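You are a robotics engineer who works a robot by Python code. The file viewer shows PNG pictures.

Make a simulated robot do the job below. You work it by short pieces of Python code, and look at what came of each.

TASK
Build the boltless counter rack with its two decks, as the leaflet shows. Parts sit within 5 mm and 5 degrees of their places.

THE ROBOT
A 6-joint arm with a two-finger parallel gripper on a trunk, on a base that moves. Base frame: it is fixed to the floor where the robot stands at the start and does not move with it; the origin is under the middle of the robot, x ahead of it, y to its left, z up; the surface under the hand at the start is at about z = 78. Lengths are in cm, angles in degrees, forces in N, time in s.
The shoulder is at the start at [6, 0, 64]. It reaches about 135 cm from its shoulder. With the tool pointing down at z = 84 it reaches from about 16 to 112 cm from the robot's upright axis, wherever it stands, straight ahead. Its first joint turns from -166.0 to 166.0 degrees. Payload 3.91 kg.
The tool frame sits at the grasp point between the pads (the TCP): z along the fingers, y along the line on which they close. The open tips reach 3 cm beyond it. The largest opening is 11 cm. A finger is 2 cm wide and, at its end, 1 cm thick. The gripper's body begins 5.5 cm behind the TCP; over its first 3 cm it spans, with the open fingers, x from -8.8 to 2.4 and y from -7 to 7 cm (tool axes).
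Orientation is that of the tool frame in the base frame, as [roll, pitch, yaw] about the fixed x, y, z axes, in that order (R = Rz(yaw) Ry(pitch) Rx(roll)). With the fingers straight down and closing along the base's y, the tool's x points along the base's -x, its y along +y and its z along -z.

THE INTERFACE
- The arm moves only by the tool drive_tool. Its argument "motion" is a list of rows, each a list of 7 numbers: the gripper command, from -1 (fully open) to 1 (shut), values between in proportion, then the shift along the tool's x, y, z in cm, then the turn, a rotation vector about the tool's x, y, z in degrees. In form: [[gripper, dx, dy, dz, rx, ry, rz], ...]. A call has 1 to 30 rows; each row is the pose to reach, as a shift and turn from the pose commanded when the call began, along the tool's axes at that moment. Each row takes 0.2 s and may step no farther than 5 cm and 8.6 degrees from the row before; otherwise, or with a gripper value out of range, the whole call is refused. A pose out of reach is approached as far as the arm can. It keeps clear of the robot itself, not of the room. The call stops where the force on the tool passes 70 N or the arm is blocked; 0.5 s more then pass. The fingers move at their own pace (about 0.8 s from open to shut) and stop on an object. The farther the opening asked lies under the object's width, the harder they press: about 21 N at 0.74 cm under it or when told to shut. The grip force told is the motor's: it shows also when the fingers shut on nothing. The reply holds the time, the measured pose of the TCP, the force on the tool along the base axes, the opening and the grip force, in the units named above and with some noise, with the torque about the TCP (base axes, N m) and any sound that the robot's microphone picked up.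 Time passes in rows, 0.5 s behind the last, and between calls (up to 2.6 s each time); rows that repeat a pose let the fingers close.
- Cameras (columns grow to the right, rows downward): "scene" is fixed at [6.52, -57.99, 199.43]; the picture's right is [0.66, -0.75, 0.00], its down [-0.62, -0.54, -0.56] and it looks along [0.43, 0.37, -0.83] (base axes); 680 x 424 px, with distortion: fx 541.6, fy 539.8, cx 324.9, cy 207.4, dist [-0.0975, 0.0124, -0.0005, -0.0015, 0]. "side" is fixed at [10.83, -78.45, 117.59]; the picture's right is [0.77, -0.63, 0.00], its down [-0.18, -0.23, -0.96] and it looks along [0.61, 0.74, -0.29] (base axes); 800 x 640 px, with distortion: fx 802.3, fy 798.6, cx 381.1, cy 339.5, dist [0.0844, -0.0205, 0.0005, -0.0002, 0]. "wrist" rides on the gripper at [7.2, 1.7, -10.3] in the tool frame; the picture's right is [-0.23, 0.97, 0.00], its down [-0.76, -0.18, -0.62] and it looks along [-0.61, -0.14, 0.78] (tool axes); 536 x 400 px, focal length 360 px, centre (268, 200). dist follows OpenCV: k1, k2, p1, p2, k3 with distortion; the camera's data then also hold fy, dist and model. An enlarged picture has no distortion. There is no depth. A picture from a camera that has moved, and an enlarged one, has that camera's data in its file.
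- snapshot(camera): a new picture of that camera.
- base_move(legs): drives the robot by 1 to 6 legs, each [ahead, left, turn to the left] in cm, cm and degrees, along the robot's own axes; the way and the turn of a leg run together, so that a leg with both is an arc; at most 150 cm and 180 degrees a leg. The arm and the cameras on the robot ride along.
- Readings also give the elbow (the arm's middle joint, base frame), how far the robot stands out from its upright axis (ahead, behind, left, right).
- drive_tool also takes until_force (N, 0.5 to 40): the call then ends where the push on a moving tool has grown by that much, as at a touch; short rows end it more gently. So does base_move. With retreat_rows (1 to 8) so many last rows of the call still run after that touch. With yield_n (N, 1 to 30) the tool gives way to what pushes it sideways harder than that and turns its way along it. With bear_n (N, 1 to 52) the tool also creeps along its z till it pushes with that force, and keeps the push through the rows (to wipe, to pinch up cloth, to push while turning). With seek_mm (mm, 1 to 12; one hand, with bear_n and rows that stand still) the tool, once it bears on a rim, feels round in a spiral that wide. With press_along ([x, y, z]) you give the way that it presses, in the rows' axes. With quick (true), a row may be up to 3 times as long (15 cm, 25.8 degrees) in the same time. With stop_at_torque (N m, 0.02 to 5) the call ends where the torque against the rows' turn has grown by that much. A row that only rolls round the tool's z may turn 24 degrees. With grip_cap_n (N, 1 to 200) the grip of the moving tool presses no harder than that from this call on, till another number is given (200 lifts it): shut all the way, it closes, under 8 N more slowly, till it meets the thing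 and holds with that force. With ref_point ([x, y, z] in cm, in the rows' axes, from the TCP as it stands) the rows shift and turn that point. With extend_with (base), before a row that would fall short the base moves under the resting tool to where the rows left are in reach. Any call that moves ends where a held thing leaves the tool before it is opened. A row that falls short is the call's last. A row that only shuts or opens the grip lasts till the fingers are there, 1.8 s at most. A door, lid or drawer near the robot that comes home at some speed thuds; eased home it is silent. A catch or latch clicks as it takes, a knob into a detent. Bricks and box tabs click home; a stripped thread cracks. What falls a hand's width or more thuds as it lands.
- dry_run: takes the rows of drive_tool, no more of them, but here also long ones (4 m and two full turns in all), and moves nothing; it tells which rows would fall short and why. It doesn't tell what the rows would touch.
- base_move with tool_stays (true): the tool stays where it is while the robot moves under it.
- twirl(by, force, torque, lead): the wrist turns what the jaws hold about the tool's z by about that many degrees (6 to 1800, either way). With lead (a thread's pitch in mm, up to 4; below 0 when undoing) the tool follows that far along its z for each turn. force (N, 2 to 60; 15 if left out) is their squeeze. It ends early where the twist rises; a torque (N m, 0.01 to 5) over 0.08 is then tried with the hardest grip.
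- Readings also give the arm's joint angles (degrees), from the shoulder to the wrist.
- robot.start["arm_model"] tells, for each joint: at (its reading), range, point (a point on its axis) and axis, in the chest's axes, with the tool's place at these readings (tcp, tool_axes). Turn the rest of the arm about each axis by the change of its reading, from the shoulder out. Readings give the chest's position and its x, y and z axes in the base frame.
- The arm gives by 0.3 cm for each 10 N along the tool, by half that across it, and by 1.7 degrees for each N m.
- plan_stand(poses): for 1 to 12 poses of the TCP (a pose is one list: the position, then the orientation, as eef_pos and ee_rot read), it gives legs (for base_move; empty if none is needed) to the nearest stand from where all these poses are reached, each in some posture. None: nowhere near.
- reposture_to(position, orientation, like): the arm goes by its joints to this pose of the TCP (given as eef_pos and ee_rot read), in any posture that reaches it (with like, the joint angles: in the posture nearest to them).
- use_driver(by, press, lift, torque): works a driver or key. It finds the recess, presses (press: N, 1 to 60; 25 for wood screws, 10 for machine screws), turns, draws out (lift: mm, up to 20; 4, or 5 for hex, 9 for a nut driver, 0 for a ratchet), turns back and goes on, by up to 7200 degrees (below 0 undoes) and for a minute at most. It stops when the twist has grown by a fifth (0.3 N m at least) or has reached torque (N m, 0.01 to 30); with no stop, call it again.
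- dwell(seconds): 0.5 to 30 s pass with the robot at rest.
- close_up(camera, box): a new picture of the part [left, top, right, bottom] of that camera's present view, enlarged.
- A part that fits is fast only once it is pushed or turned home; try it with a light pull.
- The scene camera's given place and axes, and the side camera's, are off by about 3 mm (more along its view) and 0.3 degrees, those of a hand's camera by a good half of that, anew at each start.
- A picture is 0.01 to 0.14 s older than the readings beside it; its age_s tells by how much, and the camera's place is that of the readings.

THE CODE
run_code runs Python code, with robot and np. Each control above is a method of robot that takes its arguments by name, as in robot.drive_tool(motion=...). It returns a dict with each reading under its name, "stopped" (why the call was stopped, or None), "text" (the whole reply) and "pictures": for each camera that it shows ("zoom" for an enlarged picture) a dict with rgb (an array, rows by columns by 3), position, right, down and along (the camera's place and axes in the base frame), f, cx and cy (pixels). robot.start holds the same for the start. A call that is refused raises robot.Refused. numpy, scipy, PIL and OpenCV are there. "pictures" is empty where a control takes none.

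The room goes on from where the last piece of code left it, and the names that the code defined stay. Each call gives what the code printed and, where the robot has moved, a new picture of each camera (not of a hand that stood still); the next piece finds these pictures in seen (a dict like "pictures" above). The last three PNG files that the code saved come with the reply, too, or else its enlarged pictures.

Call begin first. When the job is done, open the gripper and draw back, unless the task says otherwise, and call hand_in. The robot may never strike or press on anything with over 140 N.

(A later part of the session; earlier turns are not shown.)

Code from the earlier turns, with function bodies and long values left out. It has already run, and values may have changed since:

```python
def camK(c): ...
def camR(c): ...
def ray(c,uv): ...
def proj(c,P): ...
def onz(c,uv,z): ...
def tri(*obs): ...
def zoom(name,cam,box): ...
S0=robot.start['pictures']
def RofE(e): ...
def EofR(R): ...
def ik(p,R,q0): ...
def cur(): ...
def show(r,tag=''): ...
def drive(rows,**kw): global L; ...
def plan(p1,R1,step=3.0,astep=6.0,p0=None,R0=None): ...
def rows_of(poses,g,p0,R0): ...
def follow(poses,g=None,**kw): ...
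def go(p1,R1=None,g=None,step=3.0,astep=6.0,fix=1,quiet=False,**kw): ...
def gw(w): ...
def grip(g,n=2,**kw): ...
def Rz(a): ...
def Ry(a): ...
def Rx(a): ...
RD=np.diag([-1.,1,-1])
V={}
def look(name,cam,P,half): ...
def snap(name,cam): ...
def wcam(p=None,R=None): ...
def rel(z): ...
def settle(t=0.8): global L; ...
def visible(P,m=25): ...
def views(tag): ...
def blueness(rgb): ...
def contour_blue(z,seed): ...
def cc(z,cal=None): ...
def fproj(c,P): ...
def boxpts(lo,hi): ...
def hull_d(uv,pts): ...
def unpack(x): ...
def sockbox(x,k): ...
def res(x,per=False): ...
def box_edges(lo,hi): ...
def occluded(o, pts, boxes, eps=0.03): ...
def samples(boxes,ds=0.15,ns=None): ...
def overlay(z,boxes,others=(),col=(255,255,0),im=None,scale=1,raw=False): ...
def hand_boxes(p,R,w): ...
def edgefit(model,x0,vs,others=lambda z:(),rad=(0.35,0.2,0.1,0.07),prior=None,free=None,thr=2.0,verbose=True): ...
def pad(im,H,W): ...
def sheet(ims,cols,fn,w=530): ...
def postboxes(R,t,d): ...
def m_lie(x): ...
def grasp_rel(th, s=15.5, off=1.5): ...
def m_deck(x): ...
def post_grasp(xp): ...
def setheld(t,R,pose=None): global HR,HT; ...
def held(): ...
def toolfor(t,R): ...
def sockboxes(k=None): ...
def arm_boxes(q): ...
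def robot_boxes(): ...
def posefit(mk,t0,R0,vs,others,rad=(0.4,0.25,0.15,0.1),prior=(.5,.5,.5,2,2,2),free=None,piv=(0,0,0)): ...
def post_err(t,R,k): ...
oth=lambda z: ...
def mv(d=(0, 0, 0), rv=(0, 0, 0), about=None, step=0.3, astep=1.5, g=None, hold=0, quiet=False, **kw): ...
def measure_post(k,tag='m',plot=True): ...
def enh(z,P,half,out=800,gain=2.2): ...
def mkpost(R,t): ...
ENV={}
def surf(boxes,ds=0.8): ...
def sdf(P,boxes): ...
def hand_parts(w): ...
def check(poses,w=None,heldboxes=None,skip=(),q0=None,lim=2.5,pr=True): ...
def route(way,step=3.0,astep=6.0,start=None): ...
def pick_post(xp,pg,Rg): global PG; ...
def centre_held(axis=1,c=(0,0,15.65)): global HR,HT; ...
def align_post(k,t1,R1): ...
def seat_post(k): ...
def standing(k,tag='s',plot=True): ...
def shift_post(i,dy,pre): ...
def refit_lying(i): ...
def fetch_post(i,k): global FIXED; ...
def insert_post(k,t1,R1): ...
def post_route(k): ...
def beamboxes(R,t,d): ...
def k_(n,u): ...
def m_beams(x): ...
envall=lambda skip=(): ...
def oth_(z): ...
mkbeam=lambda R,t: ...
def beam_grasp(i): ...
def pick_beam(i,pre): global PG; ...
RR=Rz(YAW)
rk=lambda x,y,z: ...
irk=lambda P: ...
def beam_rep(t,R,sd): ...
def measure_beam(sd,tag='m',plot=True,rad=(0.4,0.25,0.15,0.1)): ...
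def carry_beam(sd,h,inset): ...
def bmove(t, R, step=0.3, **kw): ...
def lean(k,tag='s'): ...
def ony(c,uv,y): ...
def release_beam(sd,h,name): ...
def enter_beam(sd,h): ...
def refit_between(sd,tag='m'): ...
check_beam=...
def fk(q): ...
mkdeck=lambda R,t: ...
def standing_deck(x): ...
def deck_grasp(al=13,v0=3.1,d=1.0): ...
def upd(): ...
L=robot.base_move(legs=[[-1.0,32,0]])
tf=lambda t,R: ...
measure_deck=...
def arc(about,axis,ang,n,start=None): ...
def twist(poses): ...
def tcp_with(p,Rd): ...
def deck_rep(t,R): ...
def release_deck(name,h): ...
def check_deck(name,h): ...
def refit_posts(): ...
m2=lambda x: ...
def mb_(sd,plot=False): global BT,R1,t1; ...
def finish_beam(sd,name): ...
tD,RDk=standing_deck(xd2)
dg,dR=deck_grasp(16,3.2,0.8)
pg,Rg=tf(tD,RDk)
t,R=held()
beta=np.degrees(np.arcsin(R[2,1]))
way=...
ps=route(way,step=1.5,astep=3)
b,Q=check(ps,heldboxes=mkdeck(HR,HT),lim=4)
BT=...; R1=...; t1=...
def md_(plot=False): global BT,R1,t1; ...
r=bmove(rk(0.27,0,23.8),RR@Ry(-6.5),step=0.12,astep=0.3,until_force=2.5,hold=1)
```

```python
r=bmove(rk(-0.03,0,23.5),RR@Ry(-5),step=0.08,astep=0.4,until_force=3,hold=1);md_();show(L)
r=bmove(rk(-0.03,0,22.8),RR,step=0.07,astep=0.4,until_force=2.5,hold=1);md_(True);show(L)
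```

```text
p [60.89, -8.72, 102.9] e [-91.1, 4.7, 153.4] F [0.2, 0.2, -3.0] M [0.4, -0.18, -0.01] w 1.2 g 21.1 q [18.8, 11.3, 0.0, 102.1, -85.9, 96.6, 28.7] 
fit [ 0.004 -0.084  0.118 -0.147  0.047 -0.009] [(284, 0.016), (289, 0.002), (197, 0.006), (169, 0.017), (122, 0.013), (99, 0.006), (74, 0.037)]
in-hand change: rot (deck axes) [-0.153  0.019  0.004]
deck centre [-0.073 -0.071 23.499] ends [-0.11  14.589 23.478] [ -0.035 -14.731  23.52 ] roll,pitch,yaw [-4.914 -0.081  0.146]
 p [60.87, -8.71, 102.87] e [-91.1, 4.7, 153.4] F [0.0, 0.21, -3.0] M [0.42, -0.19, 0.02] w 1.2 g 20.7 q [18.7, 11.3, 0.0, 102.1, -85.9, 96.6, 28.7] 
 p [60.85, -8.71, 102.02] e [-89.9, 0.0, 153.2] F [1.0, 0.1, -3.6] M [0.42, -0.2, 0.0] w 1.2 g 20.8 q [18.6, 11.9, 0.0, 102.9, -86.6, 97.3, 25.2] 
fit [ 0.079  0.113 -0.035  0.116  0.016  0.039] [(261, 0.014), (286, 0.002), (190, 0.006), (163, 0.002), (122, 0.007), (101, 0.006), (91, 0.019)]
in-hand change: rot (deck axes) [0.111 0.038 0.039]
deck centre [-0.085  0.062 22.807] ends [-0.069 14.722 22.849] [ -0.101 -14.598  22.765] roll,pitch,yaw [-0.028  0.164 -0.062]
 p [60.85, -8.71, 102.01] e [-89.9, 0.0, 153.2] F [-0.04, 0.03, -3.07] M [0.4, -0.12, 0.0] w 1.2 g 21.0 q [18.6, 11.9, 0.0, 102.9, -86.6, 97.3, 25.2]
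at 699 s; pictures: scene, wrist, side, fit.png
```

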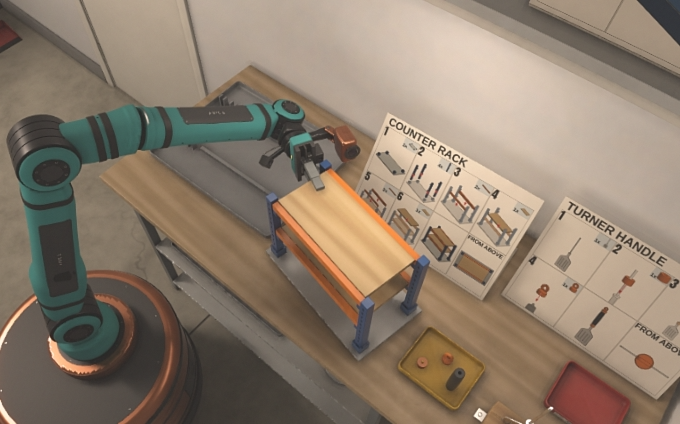

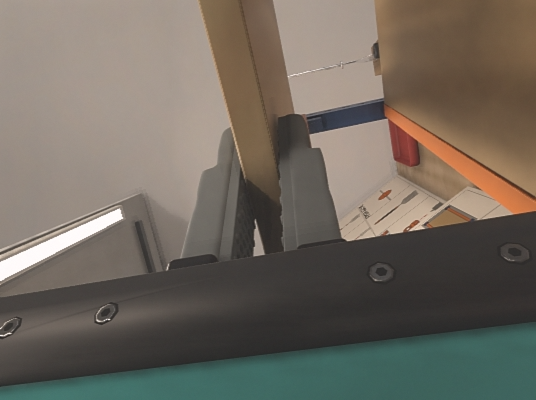

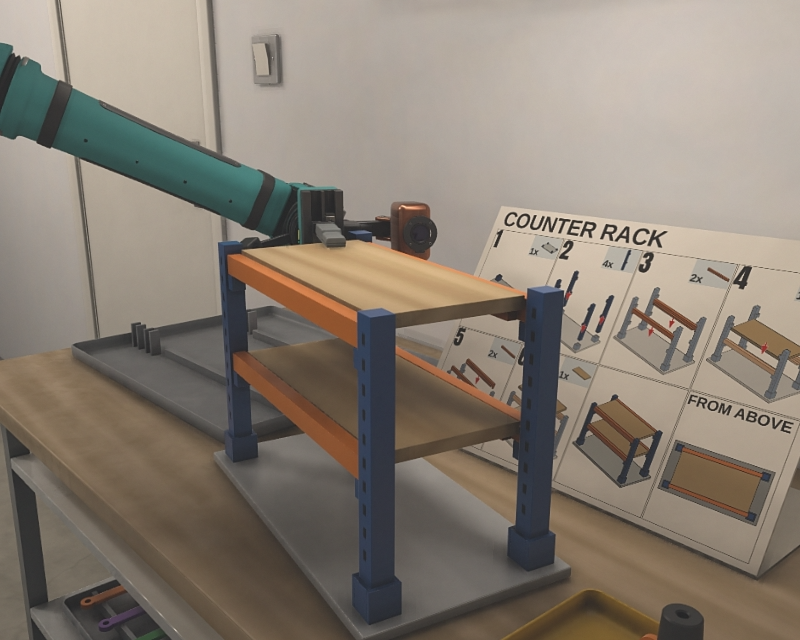

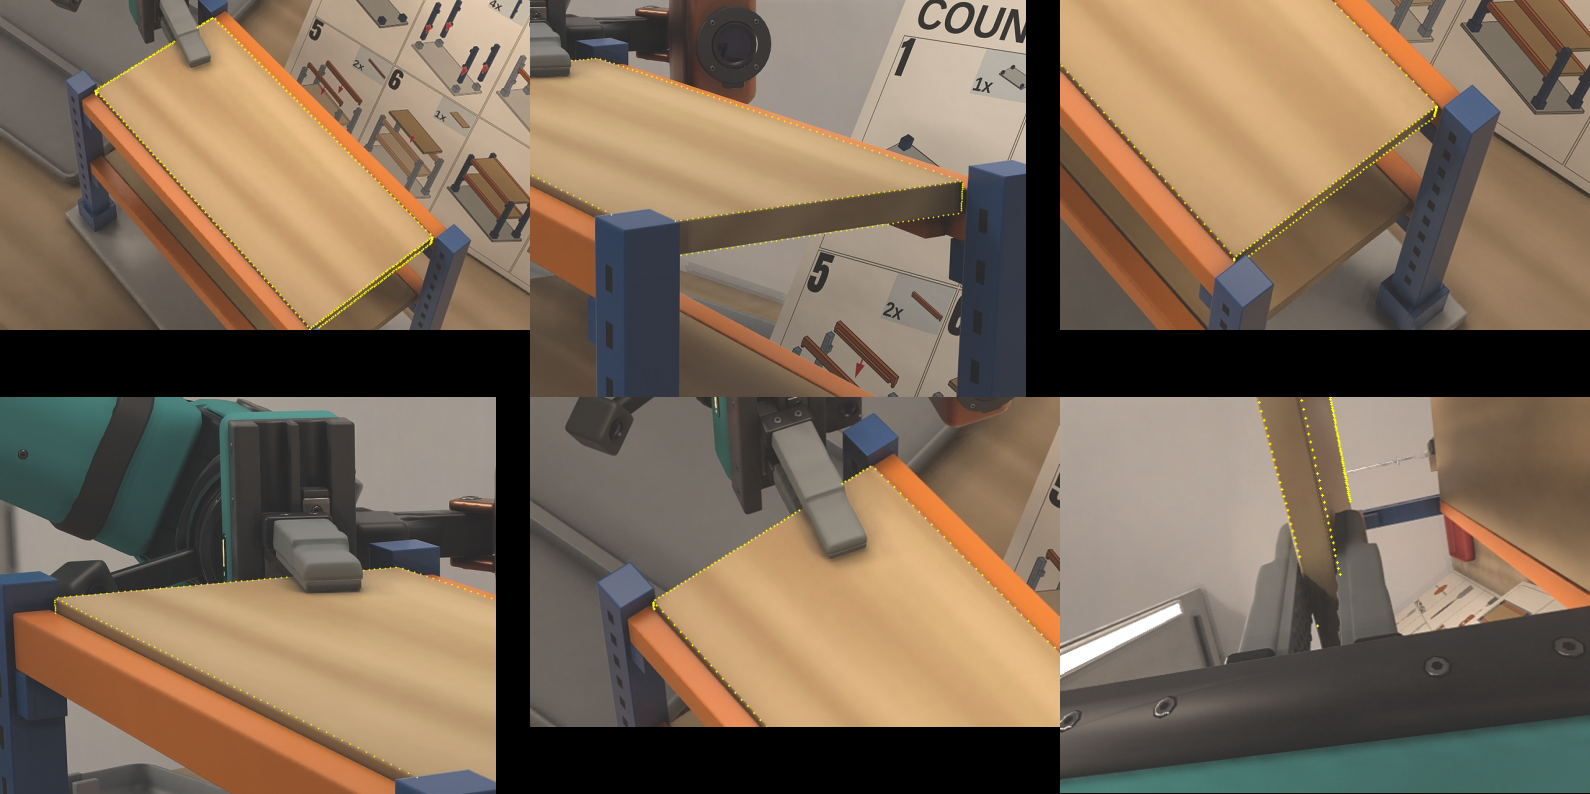

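```python
r=mv(RR@[0.04,-0.04,-0.7],step=0.06,until_force=3.5)
settle();show(L);md_()
if irk(t1)[2]<22.55:
    release_deck('shelf2',22.38);check_deck('shelf2',22.38)
```

```text
p [60.98, -8.67, 101.56] e [-89.8, 0.0, 153.4] F [-0.3, -0.5, -0.9] M [0.26, -0.15, -0.02] w 1.2 g 21.0 q [18.7, 12.1, 0.0, 103.1, -86.7, 97.3, 25.7] STOP stopped in row 10: the force on the tool changed by as much as was asked; the commanded pose now lies on the row's line, as far along as the tool got
 p [60.98, -8.67, 101.56] e [-89.8, 0.0, 153.4] F [-0.14, 0.21, -1.02] M [0.26, -0.15, 0.01] w 1.2 g 21.5 q [18.7, 12.1, 0.0, 103.1, -86.7, 97.3, 25.7] 
fit [-0.058 -0.09  -0.    -0.077  0.092 -0.161] [(275, 0.018), (282, 0.001), (182, 0.015), (161, 0.016), (116, 0.017), (98, 0.001), (81, 0.018)]
in-hand change: rot (deck axes) [-0.092  0.076 -0.161]
deck centre [ 0.005  0.025 22.408] ends [ 0.011 14.685 22.402] [ -0.001 -14.635  22.415] roll,pitch,yaw [ 0.076 -0.024 -0.023]
grip p [60.99, -8.65, 101.57] e [-89.8, -0.1, 153.4] F [-0.07, -0.05, -0.47] M [0.03, -0.02, 0.0] w 3.39 g 0.0 q [18.7, 12.1, 0.0, 103.1, -86.7, 97.3, 25.6] 
 p [60.99, -8.65, 101.57] e [-89.8, -0.1, 153.4] F [-0.05, 0.06, -0.04] M [-0.03, -0.02, 0.0] w 3.39 g 0.0 q [18.7, 12.1, 0.0, 103.1, -86.7, 97.3, 25.6] 
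clear: {('fingers', 'shelf2'): (1.0, 0)} | q min [ 10.  10.   0.  98. -86.  98.  18.] max [ 18.  12.   0. 104. -84. 106.  26.] jump 0.6
 p [62.96, 1.28, 109.65] e [-89.8, 0.0, 153.4] F [0.02, 0.19, 0.06] M [-0.02, -0.01, 0.0] w 3.39 g 0.0 q [10.3, 9.4, 0.0, 98.0, -85.1, 105.7, 18.2] 
fit [-0.051  0.023  0.035 -0.055 -0.124 -0.339] [(281, 0.017), (292, 0.002), (192, 0.013), (158, 0.018), (127, 0.01), (108, 0.002)]
deck centre [-0.055  0.013 22.415] ends [ 0.032 14.673 22.407] [ -0.141 -14.647  22.422] roll,pitch,yaw [-0.132 -0.031 -0.339]
at 711 s; pictures: scene, wrist, side, fit.png
```

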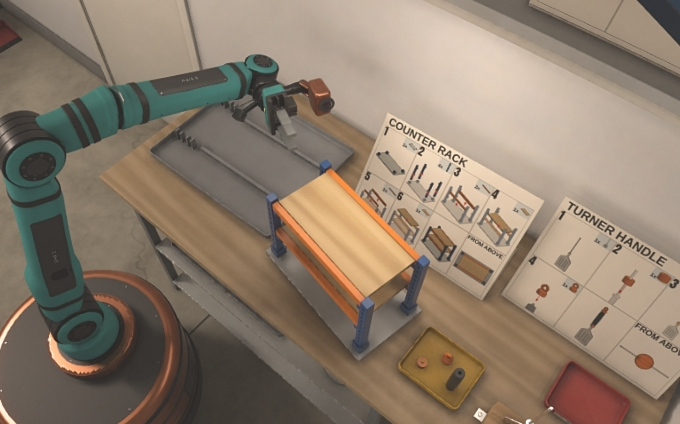

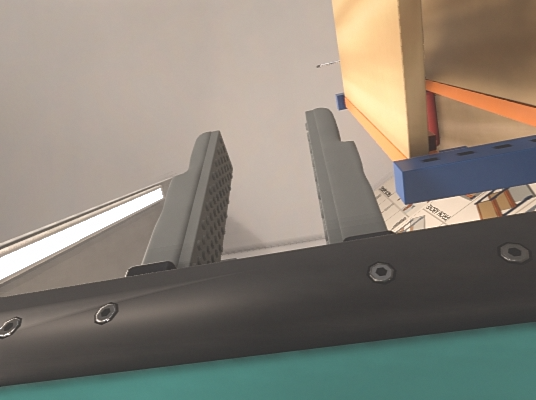

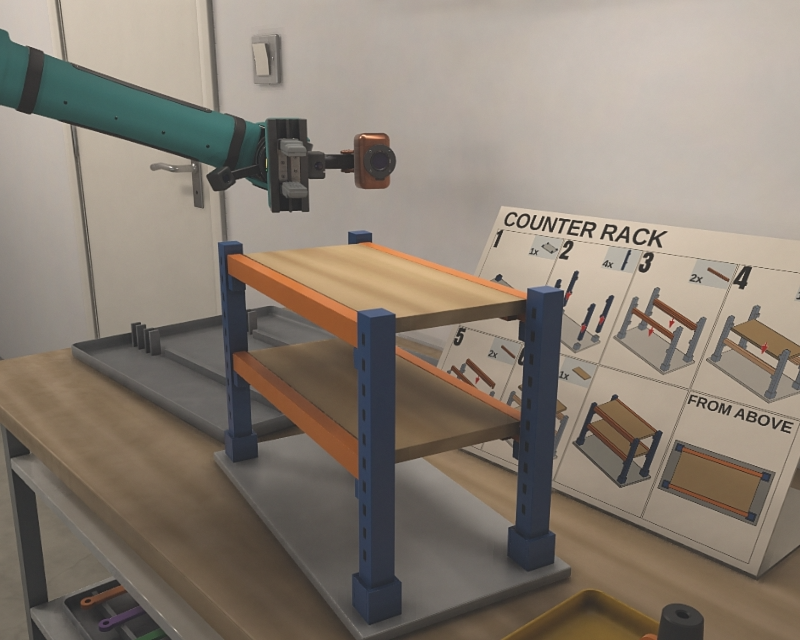

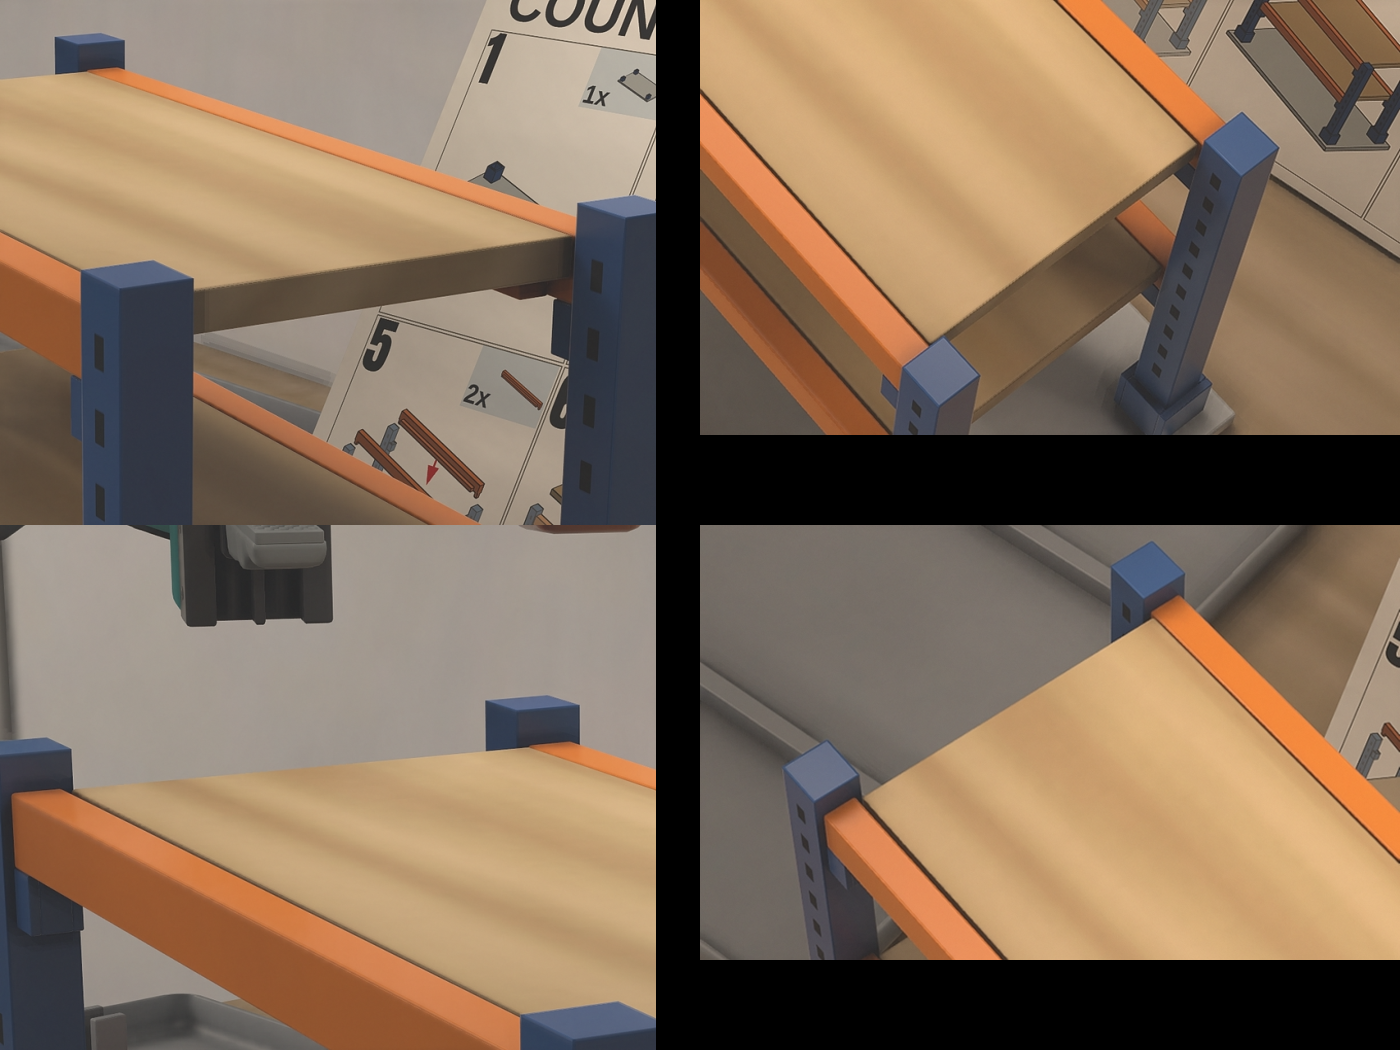

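```python
p,R=cur()
ps=route([(p+[0,5,8],R),([56,28,118],RD)]);b,Q=check(ps,w=11,lim=5)
follow(ps[:4]);follow(ps[4:],g=-1.0);settle(5);show(L)
refit_posts()
for n,sd,h in [('beam1',1,10.5),('beam2',-1,10.5),('beam3',1,21),('beam4',-1,21)]: print(n);check_beam(n,sd,h)
print('decks');check_deck('shelf1',11.9);check_deck('shelf2',22.4)
a=robot.snapshot(camera='scene')['pictures']['scene']['rgb']
look('fin','side',rk(0,0,11),18)
bl=(a.astype(float)/2+S0['scene']['rgb']/2).astype(np.uint8)
sheet([V['fin']['rgb'],bl],2,'fit.png',800)
```

```text
clear: {} | q min [  1.  -6.   0.  84. -87. 101.  -4.] max [  9.   9.   0.  96.  -0. 110.  16.] jump 5.7
 p [55.91, 28.05, 118.06] e [-179.7, -0.2, 179.8] F [-0.04, -0.07, 0.15] M [0.0, 0.01, 0.01] w 10.98 g 0.0 q [3.9, -6.2, 0.0, 84.9, -0.3, 101.4, -3.8] 
fit [-0.045 -0.024  0.028  0.022  0.073 -0.19 ] [(282, 0.018), (153, 0.016), (213, 0.02), (242, 0.022)]
    A foot [-0.04  -0.032  0.028] top offset [-0.008 -0.036  0.028] yaw -0.19
fit [-0.004 -0.015  0.022  0.041  0.031 -0.234] [(62, 0.001), (62, 0.009), (72, 0.001), (46, 0.001)]
    B foot [-0.001 -0.016  0.022] top offset [ 0.015 -0.03   0.022] yaw -0.23
fit [ 0.041 -0.011  0.042  0.011 -0.075  1.534] [(241, 0.018), (120, 0.012), (217, 0.012), (231, 0.004)]
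    C foot [ 0.042 -0.003  0.042] top offset [ 0.012 -0.014  0.042] yaw 1.53
fit [-0.017 -0.033  0.035 -0.055  0.054 -0.431] [(251, 0.001), (122, 0.012), (251, 0.016), (258, 0.017)]
    D foot [-0.011 -0.035  0.035] top offset [ 0.007 -0.008  0.035] yaw -0.43
beam1
fit [ 0.078  0.07  -0.08   0.128  1.482 -0.258] [(31, 0.012), (45, 0.009), None, (24, 0.015), (100, 0.014)]
beam centre [ 7.564  0.084 10.42 ] +y end [ 7.63  14.983 10.379] -y end [  7.497 -14.816  10.46 ] rot(rack axes) [-0.153  1.48  -0.258]
beam2
fit [ 0.002  0.024  0.035 -0.17  -0.186 -0.015] [(113, 0.014), (43, 0.005), (99, 0.017), (52, 0.008), (193, 0.01)]
beam centre [-7.502  0.024 10.535] +y end [-7.498 14.924 10.501] -y end [ -7.506 -14.875  10.569] rot(rack axes) [-0.132 -0.214 -0.015]
beam3
fit [ 0.022  0.028  0.004 -0.349 -1.801 -0.071] [(66, 0.01), (43, 0.004), (69, 0.017), (55, 0.017), (136, 0.003)]
beam centre [ 7.517  0.032 21.004] +y end [ 7.535 14.932 21.003] -y end [  7.498 -14.868  21.005] rot(rack axes) [-0.005 -1.834 -0.071]
beam4
fit [ 0.034 -0.     0.011 -0.234 -1.056  0.088] [(130, 0.019), (58, 0.02), (97, 0.012), (56, 0.023), (192, 0.015)]
beam centre [-7.467  0.006 21.011] +y end [-7.489 14.906 21.002] -y end [ -7.444 -14.894  21.019] rot(rack axes) [-0.032 -1.081  0.088]
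decks
fit [-0.099  0.002  0.007 -0.059 -0.206  0.123] [(192, 0.008), (118, 0.002), (148, 0.011), (111, 0.019), (49, 0.007), (7, 0.018)]
deck centre [-0.098 -0.017 11.907] ends [-0.13  14.643 11.902] [ -0.066 -14.677  11.912] roll,pitch,yaw [-0.213 -0.02   0.123]
fit [-0.096  0.036  0.007 -0.083 -0.249 -0.219] [(263, 0.012), (280, 0.007), (183, 0.006), (146, 0.012), (112, 0.01), (109, 0.005)]
deck centre [-0.101  0.018 22.407] ends [-0.045 14.678 22.398] [ -0.157 -14.642  22.416] roll,pitch,yaw [-0.26  -0.035 -0.219]
at 721 s; pictures: scene, wrist, side, fit.png
```

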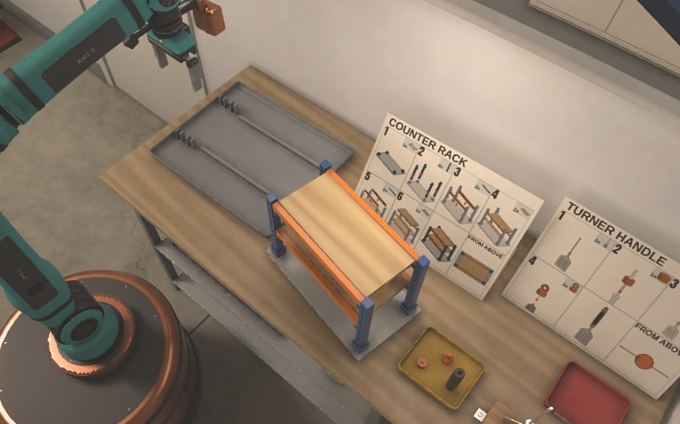

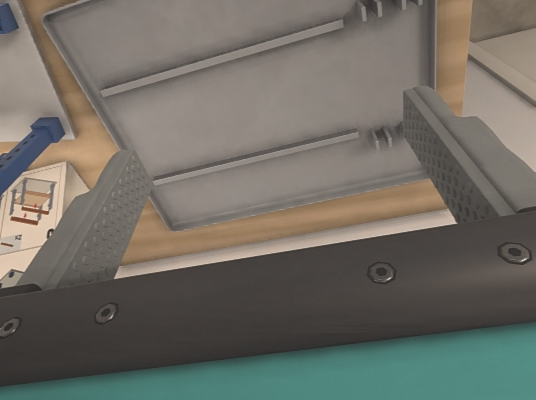

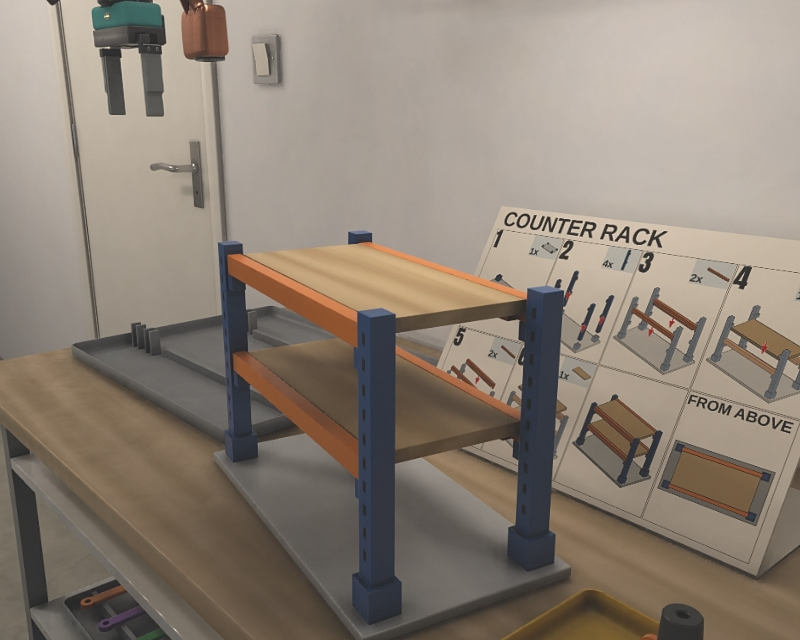

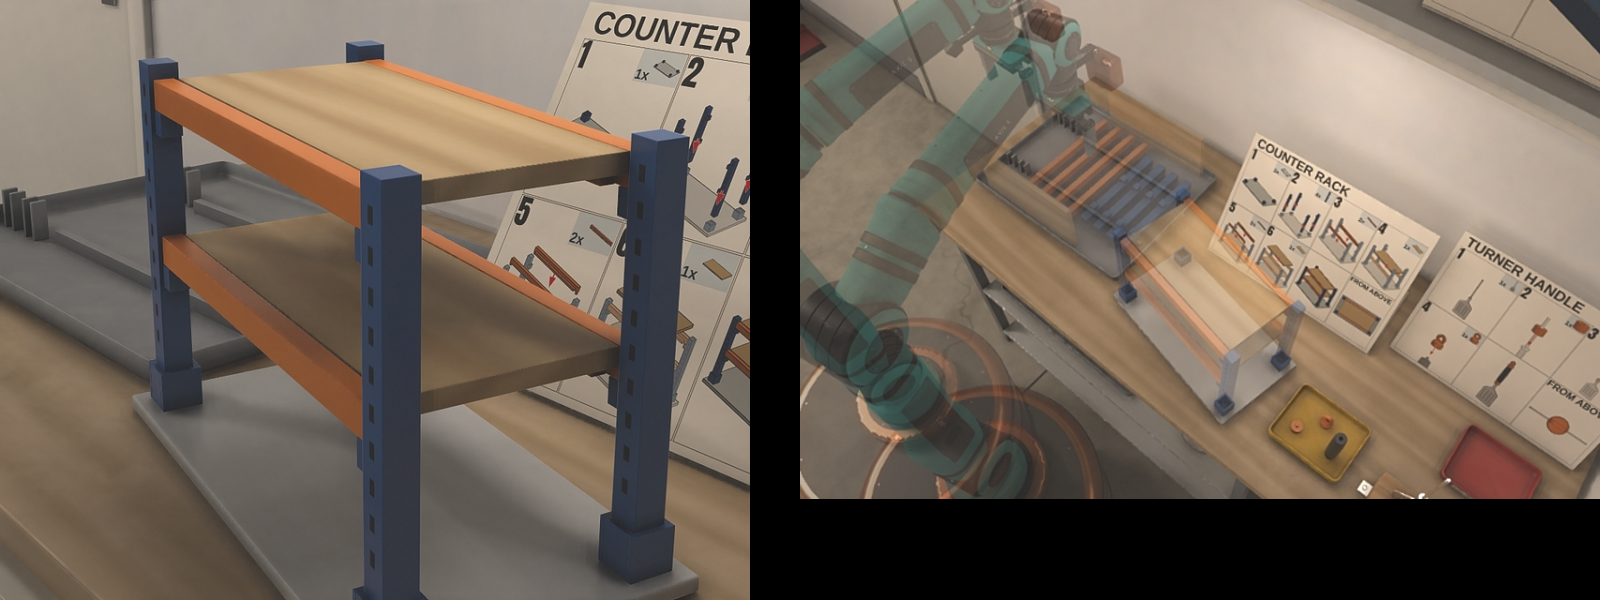

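Request:
hand_in()

```text
Handed in.
```

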